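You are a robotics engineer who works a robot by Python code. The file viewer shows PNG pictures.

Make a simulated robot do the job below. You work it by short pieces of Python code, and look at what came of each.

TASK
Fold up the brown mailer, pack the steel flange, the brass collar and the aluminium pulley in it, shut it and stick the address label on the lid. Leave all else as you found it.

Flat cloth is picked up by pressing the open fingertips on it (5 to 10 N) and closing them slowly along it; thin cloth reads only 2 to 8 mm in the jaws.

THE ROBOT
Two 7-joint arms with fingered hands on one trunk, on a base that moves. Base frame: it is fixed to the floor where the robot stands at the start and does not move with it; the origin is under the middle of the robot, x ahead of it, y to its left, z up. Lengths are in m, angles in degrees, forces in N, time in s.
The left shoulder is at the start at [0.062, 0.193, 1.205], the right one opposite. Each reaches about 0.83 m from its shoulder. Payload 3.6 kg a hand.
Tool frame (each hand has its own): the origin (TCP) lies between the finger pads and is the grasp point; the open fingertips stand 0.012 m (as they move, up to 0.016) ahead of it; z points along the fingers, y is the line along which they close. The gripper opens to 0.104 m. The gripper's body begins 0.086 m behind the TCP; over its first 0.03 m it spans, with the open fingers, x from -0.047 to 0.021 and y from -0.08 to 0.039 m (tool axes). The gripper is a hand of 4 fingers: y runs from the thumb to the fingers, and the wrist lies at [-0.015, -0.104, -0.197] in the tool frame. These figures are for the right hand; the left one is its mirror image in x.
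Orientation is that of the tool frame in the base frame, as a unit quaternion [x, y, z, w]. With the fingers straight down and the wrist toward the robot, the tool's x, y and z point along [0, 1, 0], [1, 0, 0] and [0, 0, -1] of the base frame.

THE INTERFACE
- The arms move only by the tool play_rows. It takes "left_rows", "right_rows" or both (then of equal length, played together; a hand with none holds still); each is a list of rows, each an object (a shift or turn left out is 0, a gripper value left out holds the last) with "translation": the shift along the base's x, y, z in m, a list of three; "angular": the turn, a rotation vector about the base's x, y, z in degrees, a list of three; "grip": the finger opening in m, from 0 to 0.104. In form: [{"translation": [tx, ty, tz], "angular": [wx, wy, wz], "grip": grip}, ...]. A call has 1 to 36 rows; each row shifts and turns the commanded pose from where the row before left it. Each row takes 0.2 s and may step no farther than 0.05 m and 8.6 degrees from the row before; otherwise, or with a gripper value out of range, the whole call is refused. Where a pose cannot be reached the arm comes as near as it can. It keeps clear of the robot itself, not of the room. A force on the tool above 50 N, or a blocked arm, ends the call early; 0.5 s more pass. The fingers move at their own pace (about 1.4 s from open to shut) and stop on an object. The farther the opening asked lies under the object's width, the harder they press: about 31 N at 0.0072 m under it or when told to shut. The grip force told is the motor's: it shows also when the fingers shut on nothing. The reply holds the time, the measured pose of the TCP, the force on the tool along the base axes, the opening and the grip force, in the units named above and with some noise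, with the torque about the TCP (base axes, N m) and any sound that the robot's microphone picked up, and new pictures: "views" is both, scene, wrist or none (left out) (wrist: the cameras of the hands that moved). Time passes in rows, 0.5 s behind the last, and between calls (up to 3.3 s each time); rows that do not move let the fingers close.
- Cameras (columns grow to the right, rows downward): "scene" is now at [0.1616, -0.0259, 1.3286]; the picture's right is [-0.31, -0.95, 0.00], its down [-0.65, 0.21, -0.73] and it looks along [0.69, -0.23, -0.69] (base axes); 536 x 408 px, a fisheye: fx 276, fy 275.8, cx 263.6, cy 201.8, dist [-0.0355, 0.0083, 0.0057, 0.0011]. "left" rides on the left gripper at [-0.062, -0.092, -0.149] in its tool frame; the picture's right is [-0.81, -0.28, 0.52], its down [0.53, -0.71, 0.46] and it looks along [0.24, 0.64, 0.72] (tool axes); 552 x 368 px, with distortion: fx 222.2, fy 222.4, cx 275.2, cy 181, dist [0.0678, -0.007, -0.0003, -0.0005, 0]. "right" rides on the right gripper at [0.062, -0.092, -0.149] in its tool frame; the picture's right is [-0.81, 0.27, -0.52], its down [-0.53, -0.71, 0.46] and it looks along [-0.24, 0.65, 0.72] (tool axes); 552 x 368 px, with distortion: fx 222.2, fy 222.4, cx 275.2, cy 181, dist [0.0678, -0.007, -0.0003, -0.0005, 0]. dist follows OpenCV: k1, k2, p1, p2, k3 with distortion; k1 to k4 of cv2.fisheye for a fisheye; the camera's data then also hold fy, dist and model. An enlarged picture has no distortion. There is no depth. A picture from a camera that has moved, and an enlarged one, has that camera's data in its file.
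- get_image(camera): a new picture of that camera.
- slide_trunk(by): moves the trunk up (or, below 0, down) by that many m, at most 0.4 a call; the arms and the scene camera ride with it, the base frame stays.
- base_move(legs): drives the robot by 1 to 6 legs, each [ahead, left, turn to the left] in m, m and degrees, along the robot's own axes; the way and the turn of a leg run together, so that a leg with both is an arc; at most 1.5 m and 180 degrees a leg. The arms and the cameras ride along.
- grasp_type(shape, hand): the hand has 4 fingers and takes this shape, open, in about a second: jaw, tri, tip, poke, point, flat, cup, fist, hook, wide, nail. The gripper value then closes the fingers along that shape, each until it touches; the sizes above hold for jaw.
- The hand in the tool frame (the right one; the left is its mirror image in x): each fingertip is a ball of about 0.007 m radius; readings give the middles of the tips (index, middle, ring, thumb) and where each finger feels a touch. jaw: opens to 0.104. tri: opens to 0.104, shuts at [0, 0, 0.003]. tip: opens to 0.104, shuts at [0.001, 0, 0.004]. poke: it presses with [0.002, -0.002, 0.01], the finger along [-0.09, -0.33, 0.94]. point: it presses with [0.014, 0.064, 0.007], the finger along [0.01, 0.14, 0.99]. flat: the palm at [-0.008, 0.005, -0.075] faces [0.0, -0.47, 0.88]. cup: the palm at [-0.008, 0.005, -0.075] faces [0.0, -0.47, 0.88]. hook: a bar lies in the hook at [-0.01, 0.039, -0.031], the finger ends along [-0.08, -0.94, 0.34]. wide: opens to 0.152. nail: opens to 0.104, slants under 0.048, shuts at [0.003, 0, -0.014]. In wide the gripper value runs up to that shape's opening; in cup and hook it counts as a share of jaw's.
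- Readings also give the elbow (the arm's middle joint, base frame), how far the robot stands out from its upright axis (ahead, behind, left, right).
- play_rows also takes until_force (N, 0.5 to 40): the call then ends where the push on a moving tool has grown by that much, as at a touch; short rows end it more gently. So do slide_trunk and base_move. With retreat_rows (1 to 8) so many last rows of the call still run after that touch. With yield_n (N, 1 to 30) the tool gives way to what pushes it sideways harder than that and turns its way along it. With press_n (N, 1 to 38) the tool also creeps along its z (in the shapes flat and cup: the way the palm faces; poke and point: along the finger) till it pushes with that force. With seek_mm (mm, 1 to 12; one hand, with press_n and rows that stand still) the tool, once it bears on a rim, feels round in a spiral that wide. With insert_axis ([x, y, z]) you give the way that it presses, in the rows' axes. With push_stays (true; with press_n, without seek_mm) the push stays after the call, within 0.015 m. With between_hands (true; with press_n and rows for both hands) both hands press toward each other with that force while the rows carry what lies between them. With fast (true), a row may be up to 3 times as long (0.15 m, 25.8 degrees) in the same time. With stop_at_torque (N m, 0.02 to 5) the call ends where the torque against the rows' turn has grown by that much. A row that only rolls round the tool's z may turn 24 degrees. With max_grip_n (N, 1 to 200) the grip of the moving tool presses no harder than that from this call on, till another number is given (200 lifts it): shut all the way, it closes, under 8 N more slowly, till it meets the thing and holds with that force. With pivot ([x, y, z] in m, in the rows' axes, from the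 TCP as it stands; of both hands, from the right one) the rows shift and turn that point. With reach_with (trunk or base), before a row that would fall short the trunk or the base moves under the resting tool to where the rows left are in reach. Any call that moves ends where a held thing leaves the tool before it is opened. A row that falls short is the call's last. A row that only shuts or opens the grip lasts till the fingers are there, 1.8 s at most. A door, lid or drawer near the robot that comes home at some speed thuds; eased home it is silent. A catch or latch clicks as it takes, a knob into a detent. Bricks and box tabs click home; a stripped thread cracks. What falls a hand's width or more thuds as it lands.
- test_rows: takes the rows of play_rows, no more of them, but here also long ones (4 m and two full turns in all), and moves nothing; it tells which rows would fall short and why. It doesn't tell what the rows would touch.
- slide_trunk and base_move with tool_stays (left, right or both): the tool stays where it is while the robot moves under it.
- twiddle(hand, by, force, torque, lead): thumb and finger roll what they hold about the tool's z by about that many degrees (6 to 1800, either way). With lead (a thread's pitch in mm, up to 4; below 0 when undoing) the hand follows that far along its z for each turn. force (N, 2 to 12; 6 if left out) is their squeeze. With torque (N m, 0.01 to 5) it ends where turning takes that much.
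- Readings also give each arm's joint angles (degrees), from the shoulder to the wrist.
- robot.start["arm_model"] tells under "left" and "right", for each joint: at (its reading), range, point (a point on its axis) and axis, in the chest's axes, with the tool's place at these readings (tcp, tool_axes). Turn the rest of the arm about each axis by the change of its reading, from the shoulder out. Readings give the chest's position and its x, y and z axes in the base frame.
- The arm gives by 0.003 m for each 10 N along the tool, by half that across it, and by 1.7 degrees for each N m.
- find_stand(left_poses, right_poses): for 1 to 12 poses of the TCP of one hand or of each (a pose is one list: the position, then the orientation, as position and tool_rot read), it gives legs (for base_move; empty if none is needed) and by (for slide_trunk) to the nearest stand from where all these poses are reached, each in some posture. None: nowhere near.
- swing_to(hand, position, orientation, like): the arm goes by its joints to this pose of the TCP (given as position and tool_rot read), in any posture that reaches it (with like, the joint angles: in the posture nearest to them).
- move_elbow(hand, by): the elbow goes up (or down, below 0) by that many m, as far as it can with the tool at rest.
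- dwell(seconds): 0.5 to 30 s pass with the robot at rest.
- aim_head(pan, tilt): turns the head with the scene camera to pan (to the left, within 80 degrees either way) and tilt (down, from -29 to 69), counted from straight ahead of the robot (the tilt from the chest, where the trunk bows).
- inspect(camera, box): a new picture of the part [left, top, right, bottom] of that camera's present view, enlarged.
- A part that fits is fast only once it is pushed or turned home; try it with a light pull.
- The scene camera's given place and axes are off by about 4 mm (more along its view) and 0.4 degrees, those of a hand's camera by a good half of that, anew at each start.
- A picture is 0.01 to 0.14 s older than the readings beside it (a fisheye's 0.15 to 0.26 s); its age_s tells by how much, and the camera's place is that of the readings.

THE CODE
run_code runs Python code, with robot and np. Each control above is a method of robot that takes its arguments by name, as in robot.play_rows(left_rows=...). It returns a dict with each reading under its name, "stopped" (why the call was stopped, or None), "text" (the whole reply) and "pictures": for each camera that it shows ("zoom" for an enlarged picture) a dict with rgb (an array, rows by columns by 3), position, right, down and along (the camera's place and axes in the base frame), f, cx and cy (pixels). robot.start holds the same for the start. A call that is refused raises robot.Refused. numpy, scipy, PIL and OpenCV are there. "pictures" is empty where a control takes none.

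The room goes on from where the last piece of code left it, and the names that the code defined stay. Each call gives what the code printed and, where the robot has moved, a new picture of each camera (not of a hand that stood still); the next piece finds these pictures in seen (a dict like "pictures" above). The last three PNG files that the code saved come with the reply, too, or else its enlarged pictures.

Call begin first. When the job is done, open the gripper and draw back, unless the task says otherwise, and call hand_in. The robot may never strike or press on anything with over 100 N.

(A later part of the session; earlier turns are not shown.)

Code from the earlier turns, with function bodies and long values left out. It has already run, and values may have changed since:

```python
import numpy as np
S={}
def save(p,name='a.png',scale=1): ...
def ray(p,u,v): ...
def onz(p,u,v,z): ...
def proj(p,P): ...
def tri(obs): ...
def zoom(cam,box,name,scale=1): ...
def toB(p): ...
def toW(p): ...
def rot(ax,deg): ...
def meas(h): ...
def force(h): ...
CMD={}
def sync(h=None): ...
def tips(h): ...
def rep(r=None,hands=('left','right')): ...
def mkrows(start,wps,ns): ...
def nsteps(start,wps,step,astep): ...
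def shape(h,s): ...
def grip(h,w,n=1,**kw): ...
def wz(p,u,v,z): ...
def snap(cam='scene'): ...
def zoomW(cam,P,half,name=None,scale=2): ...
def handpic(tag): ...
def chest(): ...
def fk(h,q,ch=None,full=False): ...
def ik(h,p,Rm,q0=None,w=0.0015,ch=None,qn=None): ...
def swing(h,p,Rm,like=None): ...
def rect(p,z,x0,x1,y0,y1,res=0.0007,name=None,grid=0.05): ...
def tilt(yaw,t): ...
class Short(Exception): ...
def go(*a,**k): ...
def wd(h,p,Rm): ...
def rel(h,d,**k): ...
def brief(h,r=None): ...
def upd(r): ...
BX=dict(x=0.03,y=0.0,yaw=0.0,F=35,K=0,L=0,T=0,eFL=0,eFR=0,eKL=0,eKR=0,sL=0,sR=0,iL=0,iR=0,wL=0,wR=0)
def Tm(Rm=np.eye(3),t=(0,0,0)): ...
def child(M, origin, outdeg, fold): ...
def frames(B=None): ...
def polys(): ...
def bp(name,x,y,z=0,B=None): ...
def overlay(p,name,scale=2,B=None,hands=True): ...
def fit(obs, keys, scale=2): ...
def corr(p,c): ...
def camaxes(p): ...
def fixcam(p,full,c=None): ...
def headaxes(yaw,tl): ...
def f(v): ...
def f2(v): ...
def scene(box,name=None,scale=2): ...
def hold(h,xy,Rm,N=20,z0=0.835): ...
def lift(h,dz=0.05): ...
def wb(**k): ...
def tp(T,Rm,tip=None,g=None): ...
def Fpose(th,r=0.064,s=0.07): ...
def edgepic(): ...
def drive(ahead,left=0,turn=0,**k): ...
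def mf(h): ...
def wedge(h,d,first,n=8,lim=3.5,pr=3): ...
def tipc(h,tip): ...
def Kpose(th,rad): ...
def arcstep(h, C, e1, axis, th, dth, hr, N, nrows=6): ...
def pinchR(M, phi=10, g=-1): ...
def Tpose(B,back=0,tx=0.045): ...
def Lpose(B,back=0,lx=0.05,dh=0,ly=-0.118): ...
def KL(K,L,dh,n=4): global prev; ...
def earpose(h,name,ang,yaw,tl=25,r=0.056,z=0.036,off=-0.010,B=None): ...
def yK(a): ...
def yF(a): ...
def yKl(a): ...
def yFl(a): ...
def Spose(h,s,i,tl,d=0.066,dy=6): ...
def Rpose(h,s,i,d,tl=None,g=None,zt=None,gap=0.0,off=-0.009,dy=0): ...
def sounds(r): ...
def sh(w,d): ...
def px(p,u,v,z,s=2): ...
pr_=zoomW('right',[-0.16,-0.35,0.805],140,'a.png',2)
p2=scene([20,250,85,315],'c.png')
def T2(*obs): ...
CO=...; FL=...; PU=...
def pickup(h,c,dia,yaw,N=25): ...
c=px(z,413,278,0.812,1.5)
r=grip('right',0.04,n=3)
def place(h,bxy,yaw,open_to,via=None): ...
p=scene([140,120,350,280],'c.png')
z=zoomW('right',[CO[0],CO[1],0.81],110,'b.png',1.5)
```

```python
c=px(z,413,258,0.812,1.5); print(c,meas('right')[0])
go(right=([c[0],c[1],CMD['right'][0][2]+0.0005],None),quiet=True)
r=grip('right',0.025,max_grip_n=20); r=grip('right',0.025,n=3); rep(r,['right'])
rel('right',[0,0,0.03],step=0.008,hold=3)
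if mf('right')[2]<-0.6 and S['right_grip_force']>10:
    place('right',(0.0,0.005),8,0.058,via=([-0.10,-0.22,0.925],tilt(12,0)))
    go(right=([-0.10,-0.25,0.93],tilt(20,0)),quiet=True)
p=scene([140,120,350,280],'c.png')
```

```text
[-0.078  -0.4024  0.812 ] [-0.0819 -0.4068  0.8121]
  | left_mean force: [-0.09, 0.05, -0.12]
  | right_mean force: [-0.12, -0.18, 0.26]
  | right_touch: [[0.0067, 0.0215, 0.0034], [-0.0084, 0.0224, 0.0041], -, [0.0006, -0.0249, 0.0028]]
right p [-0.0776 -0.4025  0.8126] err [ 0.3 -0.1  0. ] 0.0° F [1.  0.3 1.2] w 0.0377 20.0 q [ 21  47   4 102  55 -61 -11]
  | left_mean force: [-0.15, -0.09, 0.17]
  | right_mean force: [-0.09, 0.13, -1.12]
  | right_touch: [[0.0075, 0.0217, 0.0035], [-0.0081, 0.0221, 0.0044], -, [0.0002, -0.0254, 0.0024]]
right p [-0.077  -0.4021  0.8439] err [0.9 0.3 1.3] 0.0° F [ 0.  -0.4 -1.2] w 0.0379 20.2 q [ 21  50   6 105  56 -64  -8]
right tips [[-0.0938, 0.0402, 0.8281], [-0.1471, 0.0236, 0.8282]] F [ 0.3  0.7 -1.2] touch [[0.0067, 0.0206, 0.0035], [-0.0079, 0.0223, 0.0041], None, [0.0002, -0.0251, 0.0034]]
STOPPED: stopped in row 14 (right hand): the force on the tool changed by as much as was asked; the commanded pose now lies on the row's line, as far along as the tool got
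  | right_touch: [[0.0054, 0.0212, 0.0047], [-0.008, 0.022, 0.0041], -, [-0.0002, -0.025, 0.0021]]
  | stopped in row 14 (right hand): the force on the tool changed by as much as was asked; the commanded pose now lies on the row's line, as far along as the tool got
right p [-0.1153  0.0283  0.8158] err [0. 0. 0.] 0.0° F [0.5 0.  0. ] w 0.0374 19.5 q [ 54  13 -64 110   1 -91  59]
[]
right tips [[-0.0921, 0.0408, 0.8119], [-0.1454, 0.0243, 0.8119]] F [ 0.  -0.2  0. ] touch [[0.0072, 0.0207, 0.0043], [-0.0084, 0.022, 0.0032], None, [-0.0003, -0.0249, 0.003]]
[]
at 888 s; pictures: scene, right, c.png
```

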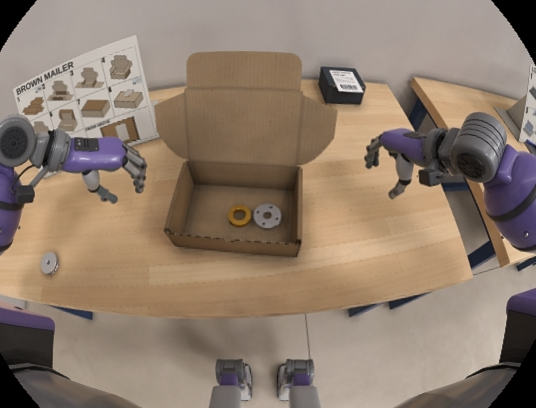

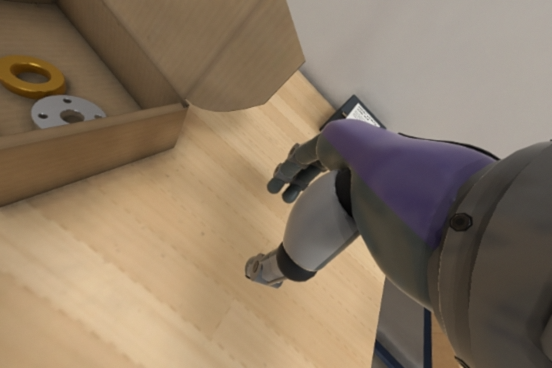

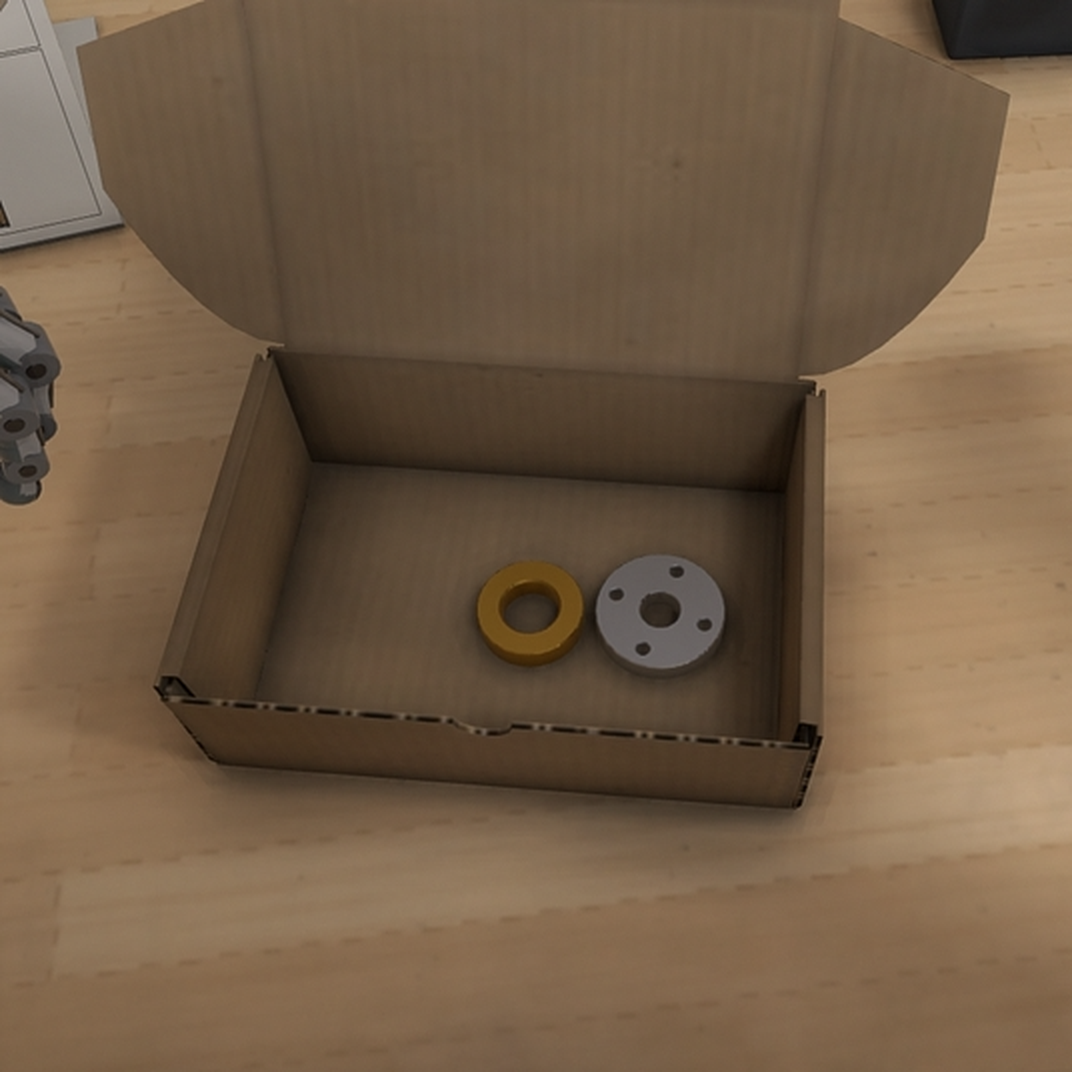

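```python
drive(0,0.06,0,tool_stays='both')
shape('left','tri')
go(left=([-0.2,0.42,0.92],tilt(-10,0)),quiet=True)
RL=pickup('left',PU,0.056,-5)
z=zoomW('left',[PU[0],PU[1],0.81],110,'b.png',1.5)
```

```text
None robot at [-0.5434  0.0294] 0.10000000000000142
left tri [[-0.0089, 0.0571, 0.0043], [0.0085, 0.0588, 0.0035], [0.0251, -0.0067, -0.0494], [0.0001, -0.0587, 0.0014]] None
resync left [-0.0023  0.0031 -0.0017]
STOPPED: stopped in row 12 (left hand): the force on the tool changed by as much as was asked; the commanded pose now lies on the row's line, as far along as the tool got
  | left_touch: [-, [0.0128, 0.0464, 0.0119], -, -]
  | stopped in row 12 (left hand): the force on the tool changed by as much as was asked; the commanded pose now lies on the row's line, as far along as the tool got
left p [-0.2578  0.4908  0.8119] err [0. 0. 0.] 0.0° F [-0.3 -0.8  0.4] w 0.0763 0.0 q [-14  30  44 115  63 -64 -27]
at 899 s; pictures: scene, left, a.png, b.png
```

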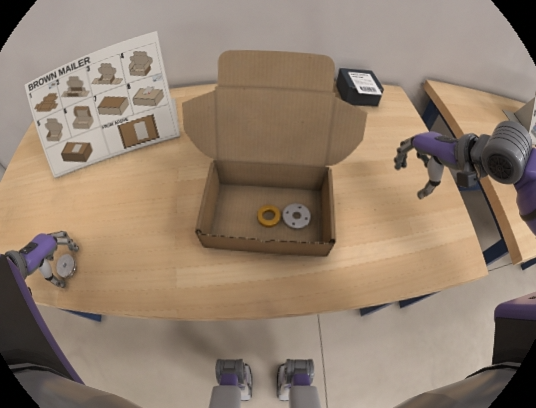

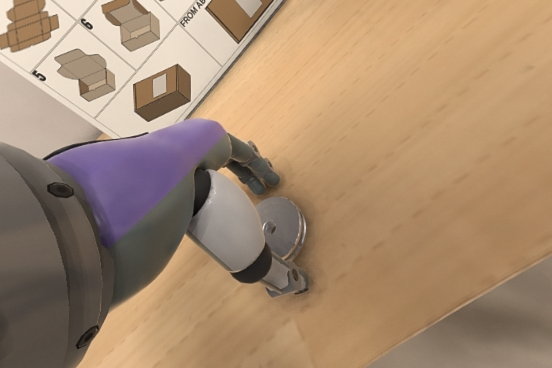

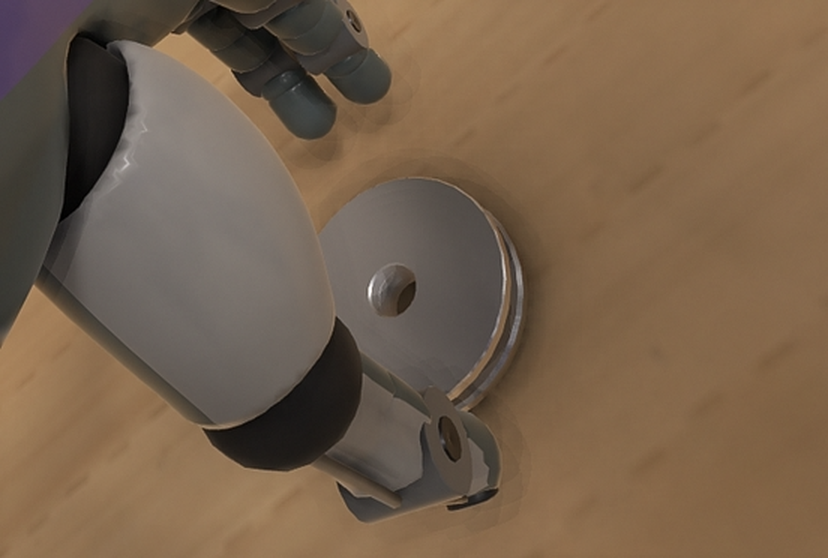

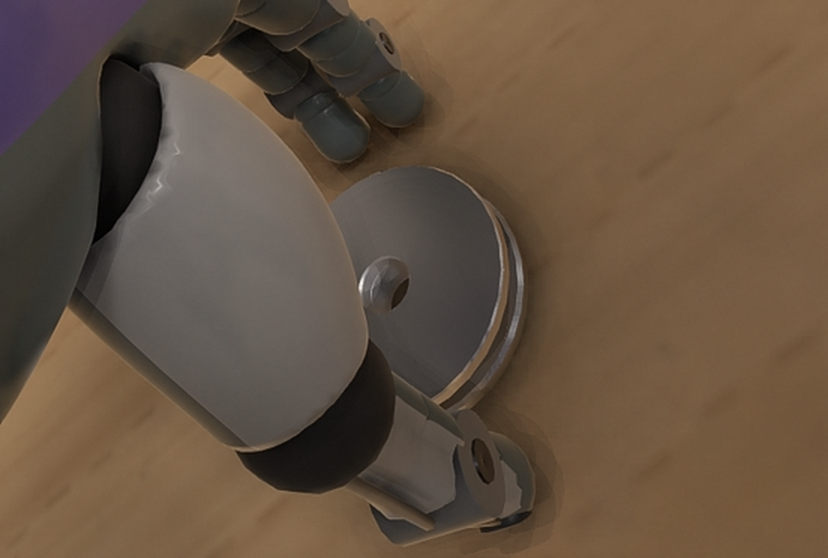

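```python
c=px(z,385,284,0.812,1.5); print(c,meas('left')[0])
go(left=([c[0],c[1],CMD['left'][0][2]+0.0005],None),quiet=True)
r=grip('left',0.03,max_grip_n=20); r=grip('left',0.03,n=3); rep(r,['left'])
rel('left',[0,0,0.03],step=0.008,hold=3)
z=zoomW('left',meas('left')[0],110,'b.png',1.5)
if S['left_grip_force']>10:
    place('left',(0.003,0.059),-18,0.064,via=([-0.12,0.30,0.925],tilt(-15,0)))
    go(left=([-0.10,0.28,0.94],tilt(-30,0)),quiet=True)
p=scene([150,40,390,280],'c.png')
```

```text
[-0.2558  0.4987  0.812 ] [-0.2578  0.4908  0.8119]
  | left_mean force: [0.25, 0.1, 0.19]
  | left_touch: [[-0.0085, 0.028, 0.0026], [0.0083, 0.0262, 0.0035], -, [-0.0008, -0.0271, 0.0031]]
  | right_mean force: [0.05, -0.03, 0.05]
left p [-0.2563  0.4977  0.8126] err [-0.4 -1.   0.2] 0.3° F [ 0.1 -0.9  0.7] w 0.0456 20.3 q [-13  31  44 114  64 -64 -28]
  | left_mean force: [0.05, 0.2, -0.57]
  | left_touch: [[-0.0081, 0.0279, 0.0034], [0.0085, 0.0276, 0.0029], -, [-0.0018, -0.0266, 0.0036]]
  | right_mean force: [-0.05, 0.27, 0.53]
left p [-0.2545  0.4986  0.8412] err [ 1.3 -0.1 -1.2] 0.3° F [-0.3  0.2 -1.2] w 0.0452 19.9 q [-14  33  48 117  65 -68 -24]
left tips [[-0.0813, 0.0656, 0.8284], [-0.1393, 0.0924, 0.8295]] F [ 0.2 -0.7 -0.8] touch [[-0.0066, 0.0288, 0.0033], [0.007, 0.0271, 0.0037], None, [-0.001, -0.0266, 0.0032]]
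STOPPED: stopped in row 14 (left hand): the force on the tool changed by as much as was asked; the commanded pose now lies on the row's line, as far along as the tool got
  | left_touch: [[-0.0089, 0.0287, 0.0046], [0.0081, 0.0263, 0.0032], -, [-0.0016, -0.0274, 0.0036]]
  | stopped in row 14 (left hand): the force on the tool changed by as much as was asked; the commanded pose now lies on the row's line, as far along as the tool got
left p [-0.1068  0.0816  0.8151] err [0. 0. 0.] 0.0° F [-0.6  0.8  0.4] w 0.0441 20.0 q [ 41  26 -43 120  11 -80  33]
[]
left tips [[-0.0825, 0.0648, 0.8129], [-0.1397, 0.0906, 0.814]] F [-0.1  0.3  0.6] touch [[-0.0082, 0.028, 0.003], [0.0075, 0.0267, 0.0026], None, [-0.0007, -0.0283, 0.002]]
[]
at 921 s; pictures: scene, left, b.png, c.png
```

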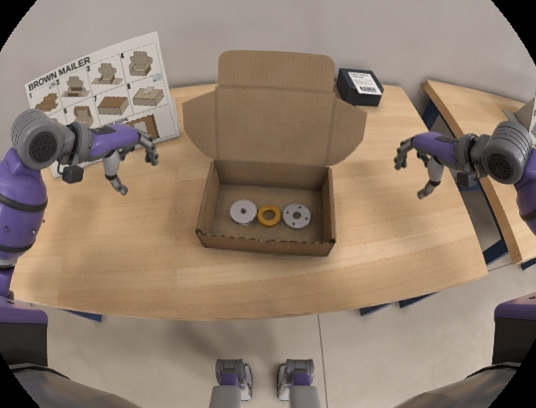

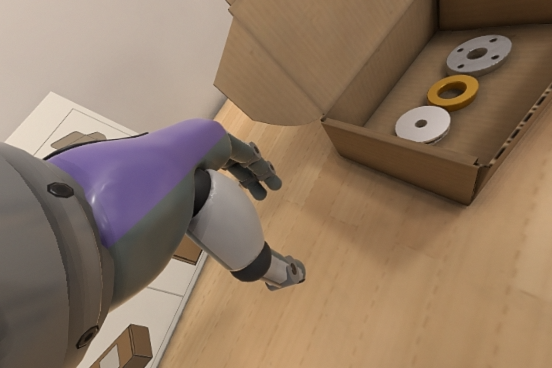

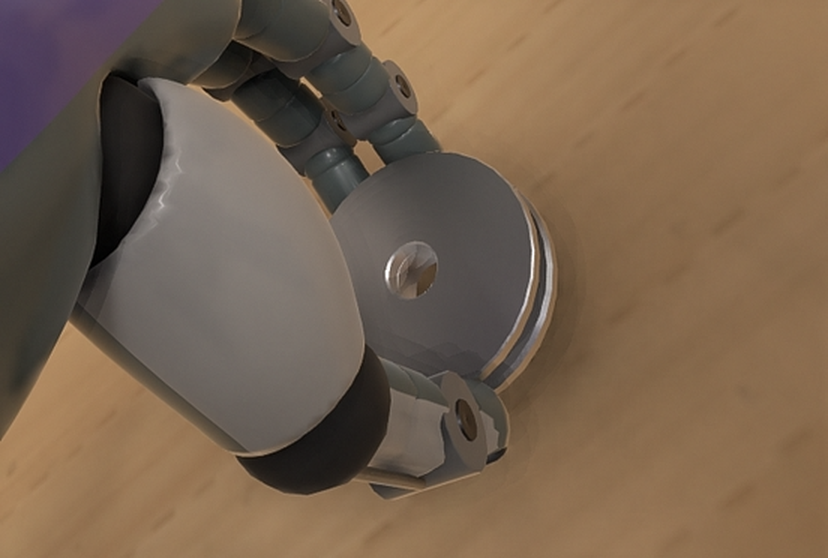

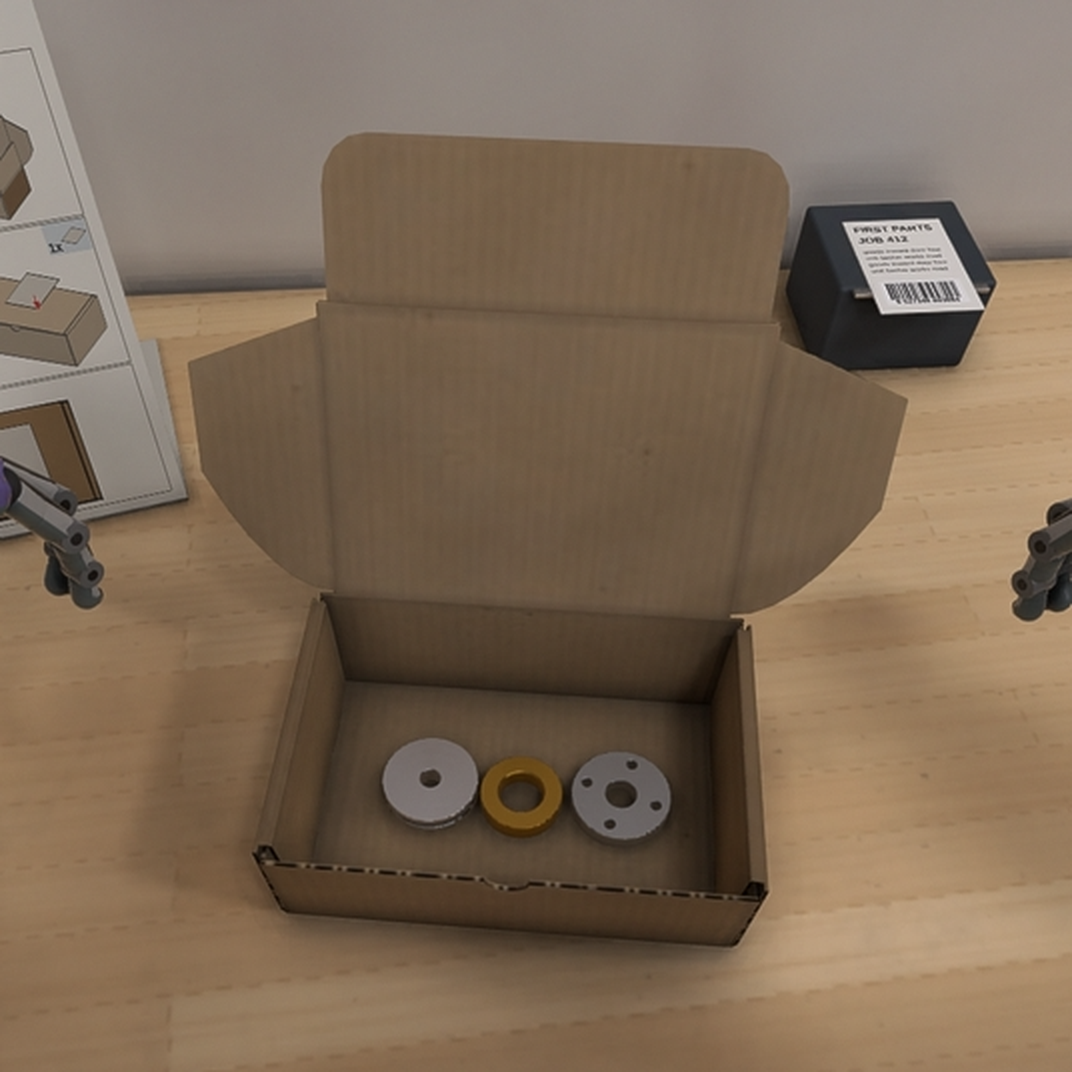

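```python
pl_=seen['left']
BX.update(F=86)
fit([(p,317,302,'L',0.156,0.112),(p,780,324,'L',0.156,-0.112),(p,908,401,'wR',0.068,0.125),(p,188,364,'wL',0.068,-0.125),(p,323,594,'K',0.077,0.119),(p,742,619,'K',0.077,-0.119),(p,260,863,'F',0.078,-0.119),(p,760,898,'F',0.078,0.119),(p,344,680,'base',0.0785,0.1145),(p,711,704,'base',0.0785,-0.1145),(p,365,132,'T',0.072,0.087),(p,748,148,'T',0.072,-0.087),(pl_,428,174,'wL',0.068,-0.125)],['x','y','yaw','K','L','F','T'])
overlay(p,'a.png')
drive(0.04,0,0,tool_stays='both')
def Tpose2(B,back=0,lead=0,tx=0.047,phi=-12,g=-1):
    M=frames(B)['T']@Tm(rot('y',-lead)); Rm=pinchR(M,phi=phi,g=g); return (bp('T',tx,g*0.086,-0.0005,B)-back*Rm[:,2],Rm)
q=np.array([50,30,0,90,70,-50,60.])
for T_ in (-5,30,65,100):
    w=Tpose2(wb(T=T_),lead=8 if T_>0 else 0); q,e,a=ik('right',*w,q0=q); print(T_,w[0],q.round(),round(e,4),round(wd('right',*w),3),fk('right',q,full=True)[2][[3,5]].round(3).tolist())
print(S['right_joint angles'])
```

```text
{'x': -0.1183, 'y': 0.0255, 'yaw': -4.1817, 'K': 88.6797, 'L': -25.8771, 'F': 86.978, 'T': -10.5839} res [-2. -2. -1. -1. -0. -4. -1. -3. -2.  4. -1.  4.  1. -0. -1.  1.  2.  1. -2.  0.  1. -1. -1. -1.  5. -6.]
None robot at [-0.4984  0.0289] 0.3000000000000007
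-5 [ 0.0535 -0.0733  1.0577] [ 55.  32. -10. 102.  77. -72.  78.] 0.0 0.423 [[-0.278, -0.323, 0.991], [-0.035, -0.263, 1.136]]
30 [ 0.0263 -0.0713  1.0652] [ 37.  25.   0. 113.  80. -50.  33.] 0.0 0.382 [[-0.349, -0.293, 0.936], [-0.095, -0.259, 1.072]]
65 [-0.0002 -0.0694  1.0557] [ 32.   7.  13. 107. 102. -57. -25.] 0.0 0.404 [[-0.373, -0.204, 0.902], [-0.106, -0.258, 0.999]]
100 [-0.0165 -0.0682  1.0326] [ 37.  -1.  20.  90. 118. -82. -71.] 0.0 0.466 [[-0.345, -0.163, 0.906], [-0.073, -0.261, 0.934]]
[33.6, 91.8, -27.6, 133.3, 56.6, -42.9, 36.1]
at 922 s; pictures: scene, a.png
```

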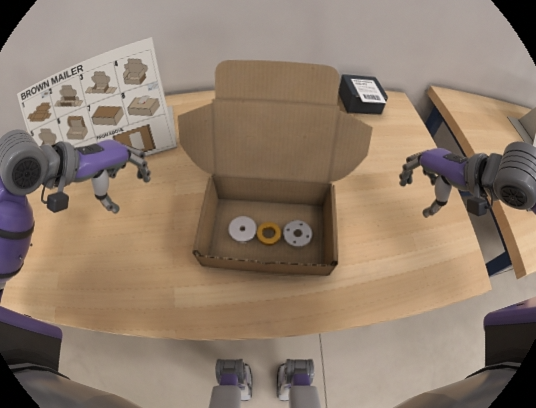

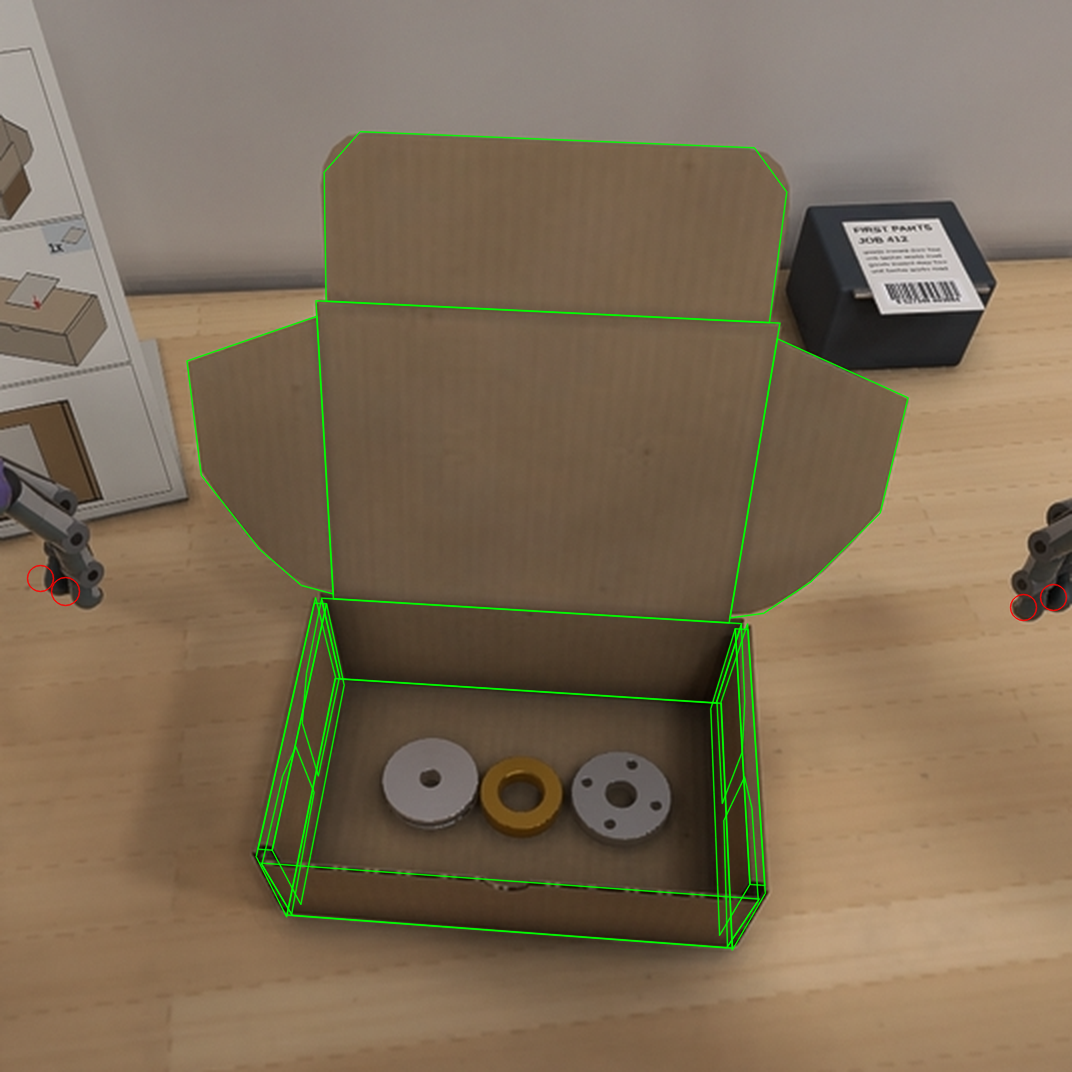

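```python
p=snap('scene'); overlay(p,'a.png'); save(p,'b.png',2)
brief('left');brief('right')
```

```text
left tips [[-0.0722, 0.2532, 0.9342], [-0.1357, 0.3004, 0.9342]] F [-0.3  0.2  0.1] touch None
right tips [[-0.0699, -0.2286, 0.926], [-0.1357, -0.2623, 0.9268]] F [-0.4 -0.2 -0.2] touch None
at 922 s; pictures: a.png, b.png
```

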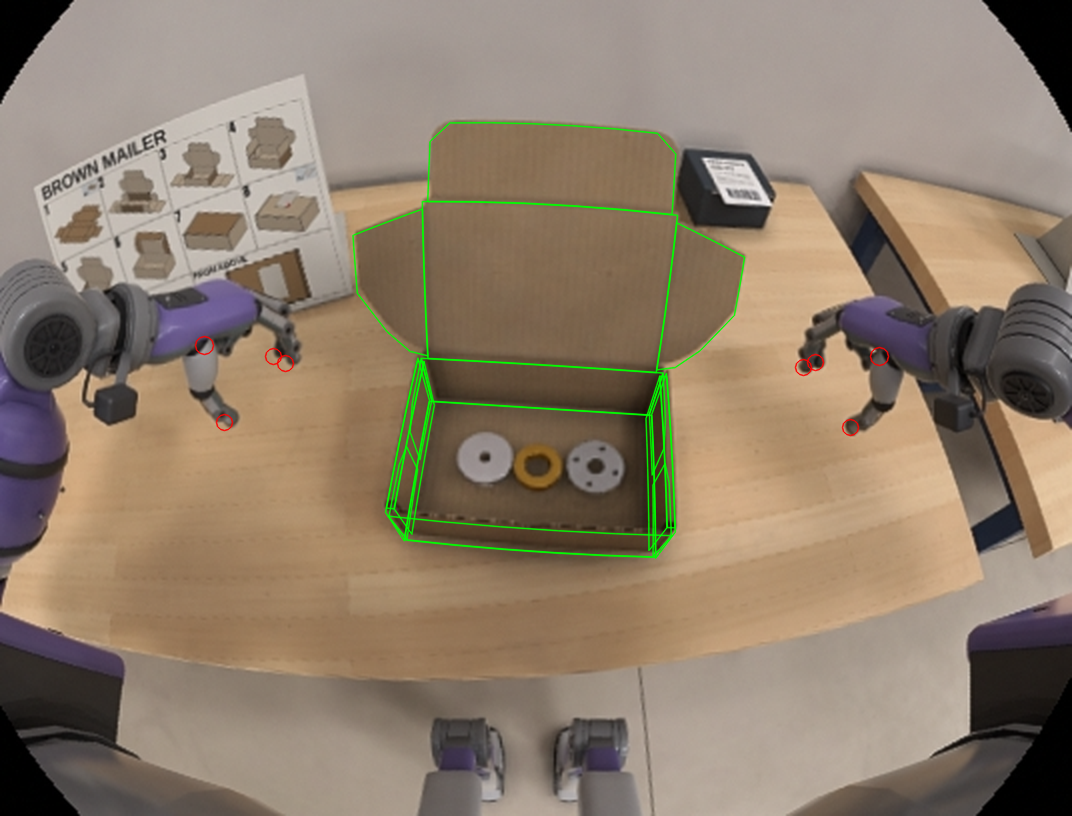

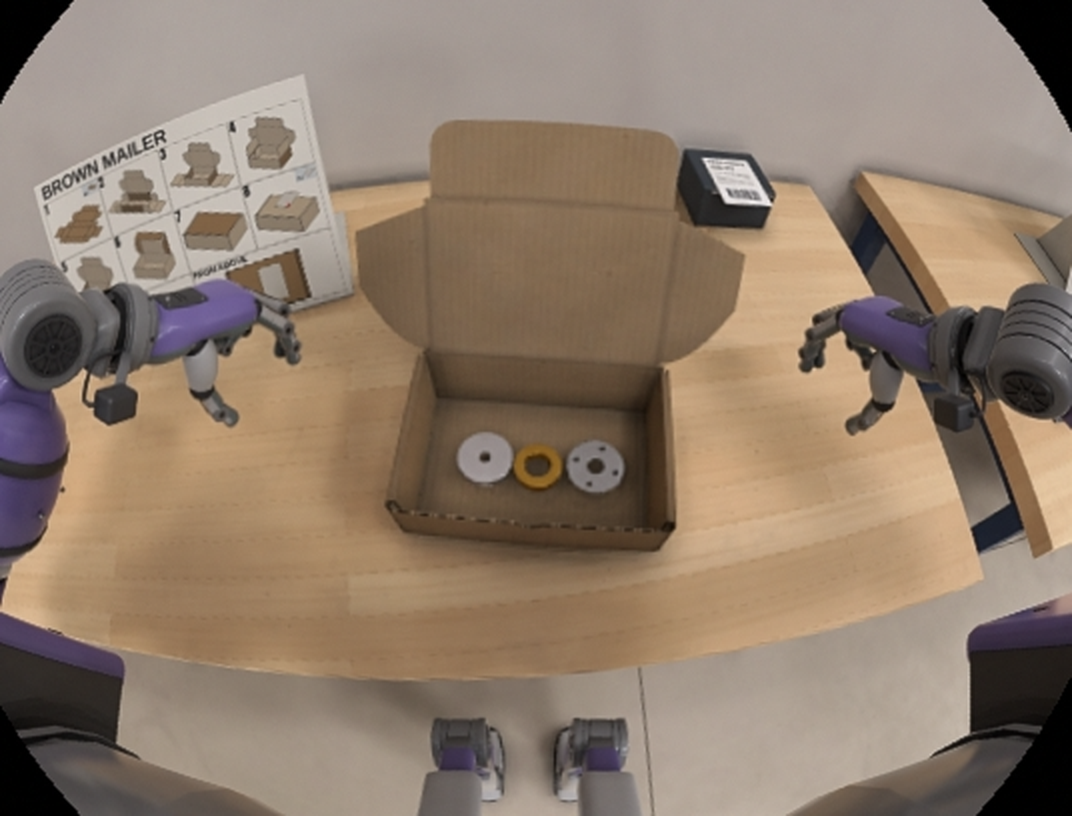

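```python
p1=scene([165,45,385,210],'a.png'); overlay(p1,'b.png')
p2=scene([180,160,355,290],'c.png'); overlay(p2,'c.png')
```

```text
at 922 s; pictures: a.png, b.png, c.png
```

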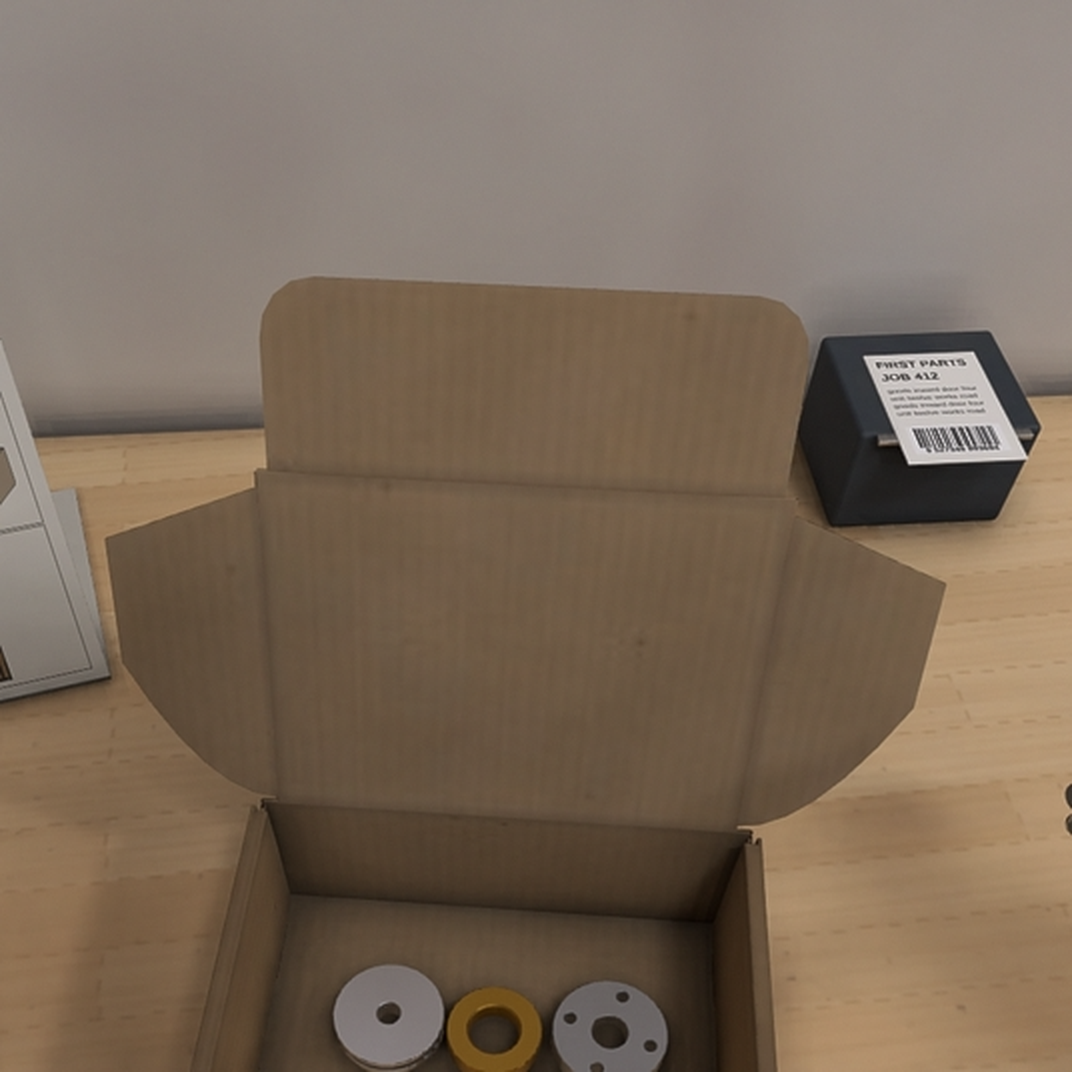

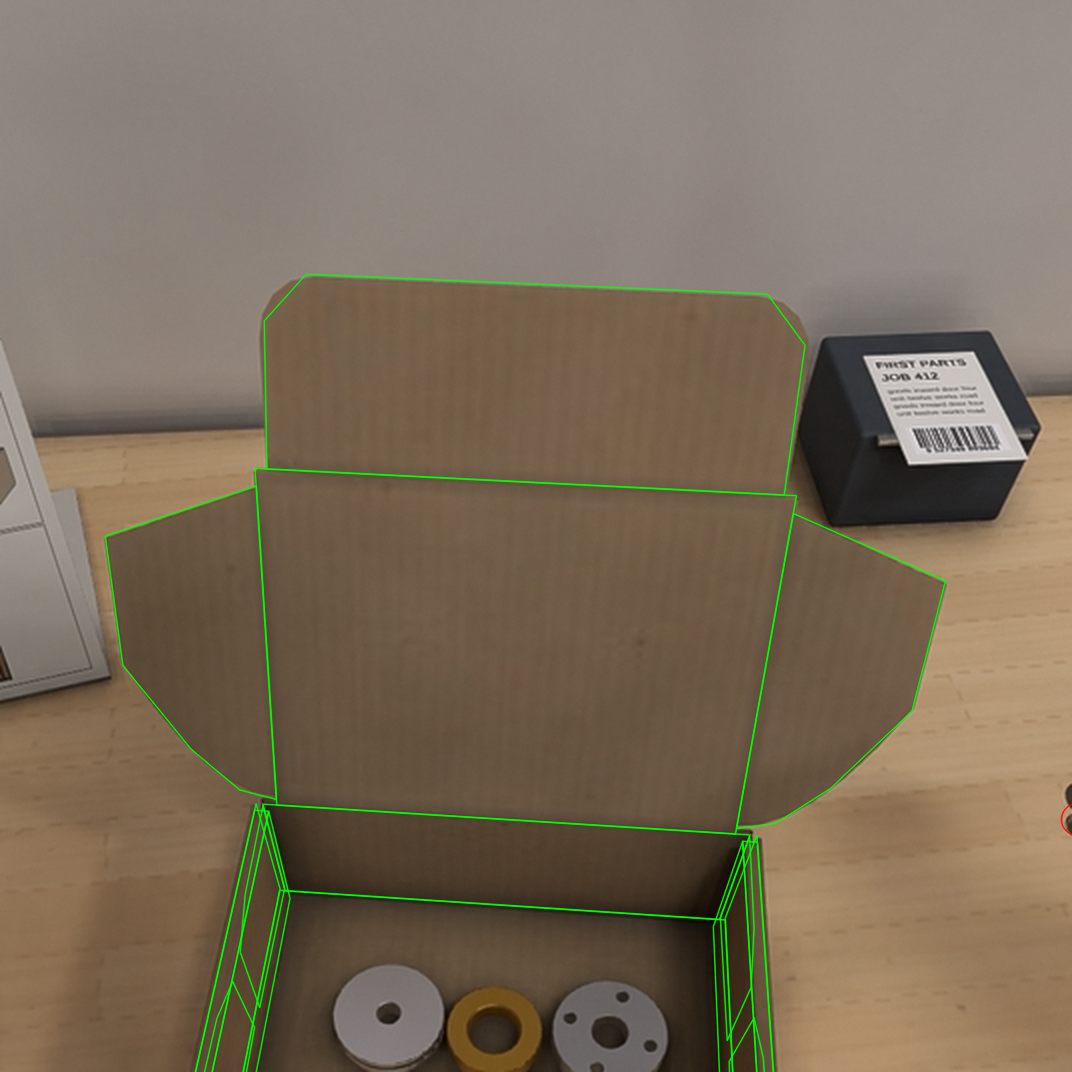

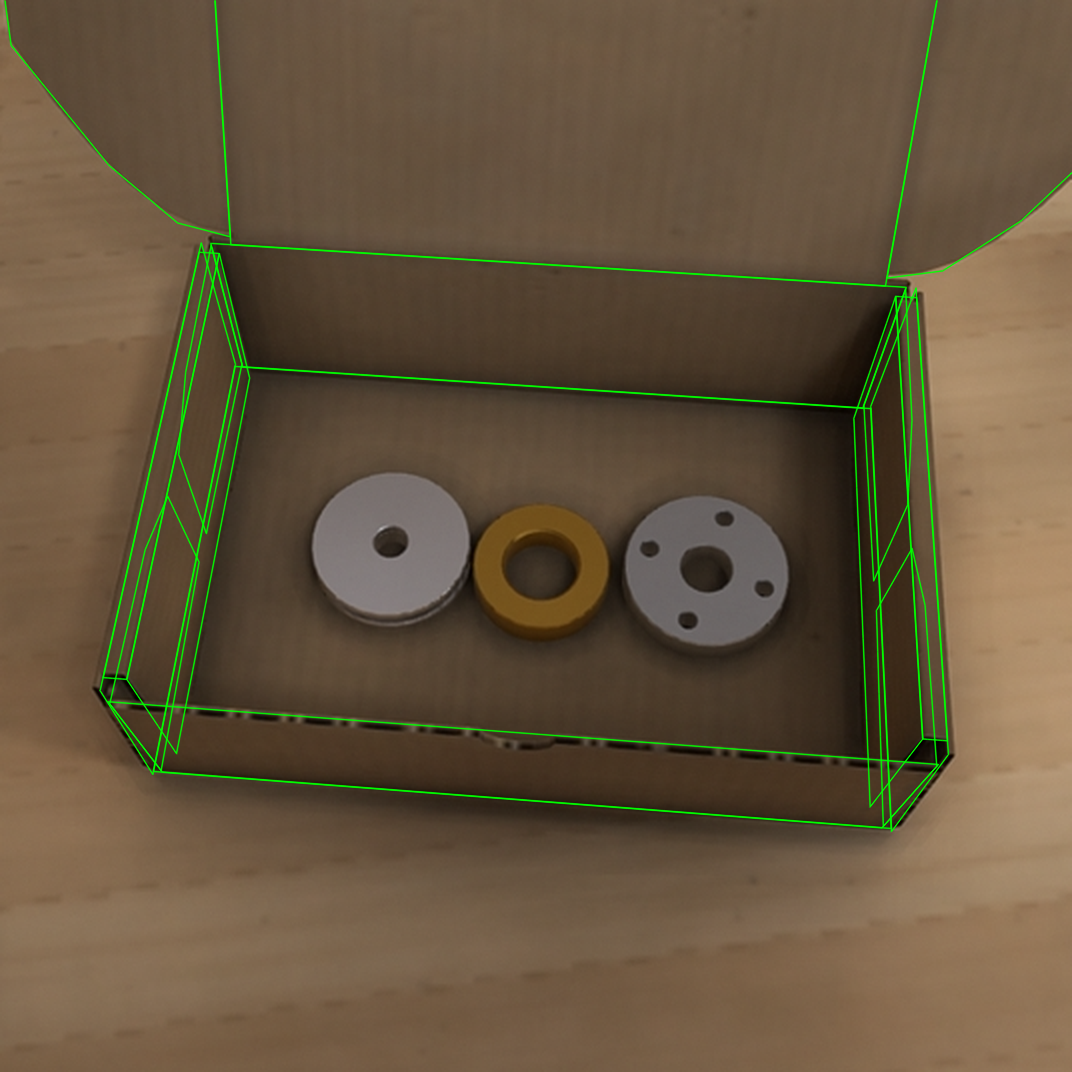

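```python
go(right=([-0.08,-0.29,1.02],tilt(20,10)),quiet=True)
shape('right','jaw')
q=[55,32,-10,102,77,-72,78]
for back in (0.12,0.06,0):
    P,Rm=Tpose2(BX,back=back); q,e,a=ik('right',P,Rm,q); print(back,P.round(3),q.round(0),round(e,4),round(a,1),round(wd('right',P,Rm),3))
for T in (10,30,50,70,90,105):
    P,Rm=Tpose2(wb(T=T),lead=8); q,e,a=ik('right',P,Rm,q); print(T,P.round(3),q.round(0),round(e,4),round(a,1),round(wd('right',P,Rm),3), 'wrist',(P+Rm@[-0.015,-0.104,-0.197]).round(3),'cam',(P+Rm@[0.062,-0.092,-0.149]).round(3))
print(Tpose2(BX)[1].round(2)); print(S['right_joint_angles'] if 'right_joint_angles' in S else [k for k in S if 'right' in k])
```

```text
right jaw [[0.0065, 0.0548, 0.0038], [-0.0107, 0.0581, 0.0044], [-0.0286, 0.0505, 0.0023], [-0.001, -0.0593, 0.0022]] None
0.12 [ 0.064 -0.192  1.075] [ 61.  40.  -3.  86.  89. -84.  68.] 0.0 0.0 0.48
0.06 [ 0.061 -0.133  1.065] [ 59.  36.  -6.  94.  84. -80.  75.] 0.0 0.0 0.453
0 [ 0.057 -0.074  1.055] [ 58.  32. -10.  99.  78. -76.  81.] 0.0 0.0 0.434
10 [ 0.042 -0.073  1.063] [ 45.  29.  -4. 109.  75. -60.  58.] 0.0 0.0 0.395 wrist [-0.07  -0.261  1.106] cam [-0.043 -0.199  1.168]
30 [ 0.026 -0.071  1.065] [ 37.  25.   1. 113.  81. -50.  33.] 0.0 0.0 0.382 wrist [-0.095 -0.259  1.072] cam [-0.091 -0.196  1.138]
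50 [ 0.01  -0.07   1.062] [ 32.  16.   7. 111.  94. -49.  -1.] 0.0 0.0 0.388 wrist [-0.106 -0.258  1.031] cam [-0.125 -0.193  1.093]
70 [-0.003 -0.069  1.053] [ 32.   6.  13. 105. 107. -59. -33.] 0.0 0.0 0.411 wrist [-0.104 -0.258  0.989] cam [-0.142 -0.192  1.04 ]
90 [-0.013 -0.068  1.04 ] [ 34.   1.  17.  96. 116. -73. -60.] 0.0 0.0 0.447 wrist [-0.086 -0.259  0.951] cam [-0.139 -0.192  0.983]
105 [-0.018 -0.068  1.029] [ 38.  -0.  19.  87. 121. -84. -78.] 0.0 0.0 0.477 wrist [-0.066 -0.261  0.927] cam [-0.125 -0.193  0.944]
[[ 0.61  0.79 -0.06]
 [ 0.16 -0.06  0.98]
 [ 0.77 -0.61 -0.16]]
['right_position', 'right_tool_rot', 'right_contact_force', 'right_torque', 'right_grip_width', 'right_grip_force', 'right_shape', 'right_fingertips', 'right_joint angles', 'right_elbow', "right joints allow a turn about the tool's z of", 'stopped in row 14 (right hand)', 'right hand out of reach, approached as far as the arm can', 'stopped in row 11 (right hand)', 'stopped in row 10 (right hand)', 'stopped in row 12 (right hand)', 'stopped in row 13 (right hand)', 'stopped in row 9 (right hand)', 'stopped in row 8 (right hand)']
at 924 s; pictures: scene, right
```

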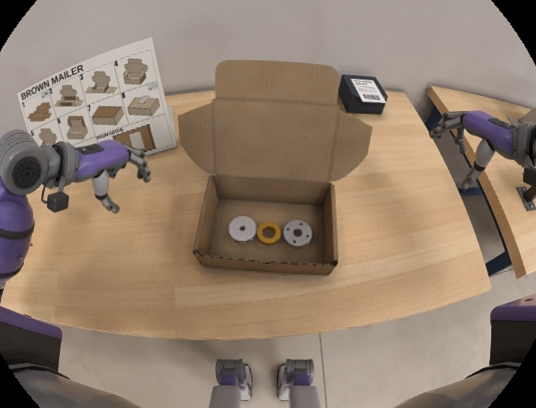

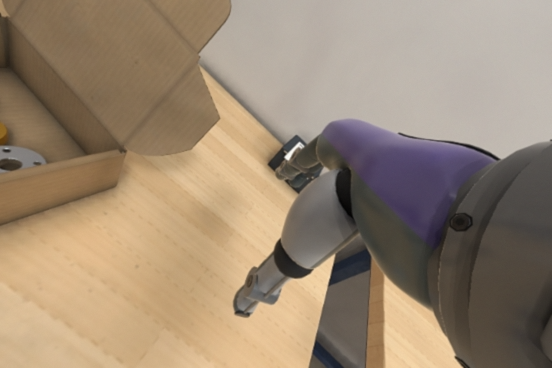

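```python
print(S['right_joint angles'])
grip('right',0.055)
P,Rm=Tpose2(BX,back=0.17); P=P+np.array([-0.04,0,0])
q1,e,a=ik('right',P,Rm,[55,40,-3,86,89,-84,68]); print(q1.round(0),e,a)
q0=np.array(S['right_joint angles'],float)
for t in np.linspace(0,1,7): print(fk('right',q0+(q1-q0)*t,chest())[0].round(3))
```

```text
[38.5, 115.0, -31.5, 131.0, 75.5, -17.3, 28.7]
[ 55.  46.   5.  88.  95. -88.  66.] 1.9611883875107976e-06 0.0002865263660090792
[-0.08 -0.29  1.02]
[-0.039 -0.296  1.034]
[-0.007 -0.297  1.049]
[ 0.014 -0.293  1.061]
[ 0.026 -0.283  1.07 ]
[ 0.03  -0.265  1.077]
[ 0.027 -0.241  1.083]
at 926 s; pictures: scene, right
```

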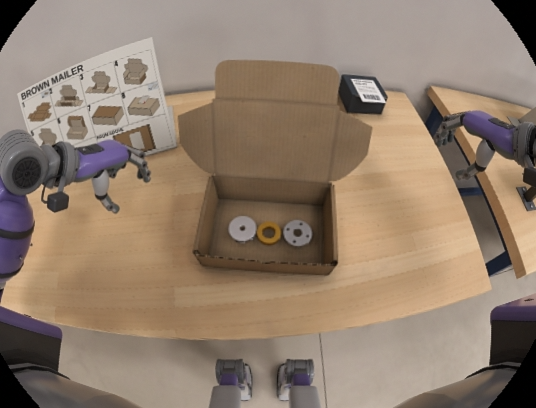

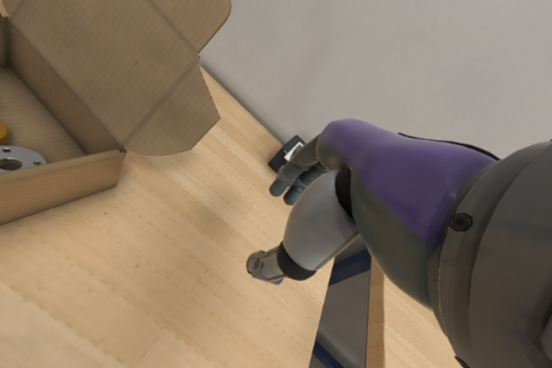

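```python
P,Rm=Tpose2(BX,back=0.13); P=P+np.array([-0.04,0,0])
q1,e,a=ik('right',P,Rm,[55,40,-3,86,89,-84,68]); print(q1.round(0))
swing('right',P,Rm,q1)
go(right=Tpose2(BX,back=0.055))
print(S['right_joint angles'])
pr_=snap('right'); overlay(pr_,'a.png')
p1=scene([240,30,420,170],'b.png'); overlay(p1,'b.png')
```

```text
[ 52.  44.   4.  95.  92. -85.  71.]
right p [ 0.0232 -0.2013  1.0774] err [-1.3  0.3  1. ] 0.2° F [ 0.  -0.2  0.1] w 0.0548 0.0 q [ 57  63 -20  95 112 -64  66]
right p [ 0.0609 -0.1281  1.064 ] err [ 0.6 -0.4 -0.1] 0.3° F [ 0.4 -0.1 -0.2] w 0.0548 0.0 q [ 66  52 -29  94 100 -61  75]
[65.6, 52.2, -28.6, 94.1, 99.9, -61.2, 74.7]
at 929 s; pictures: scene, right, a.png, b.png
```

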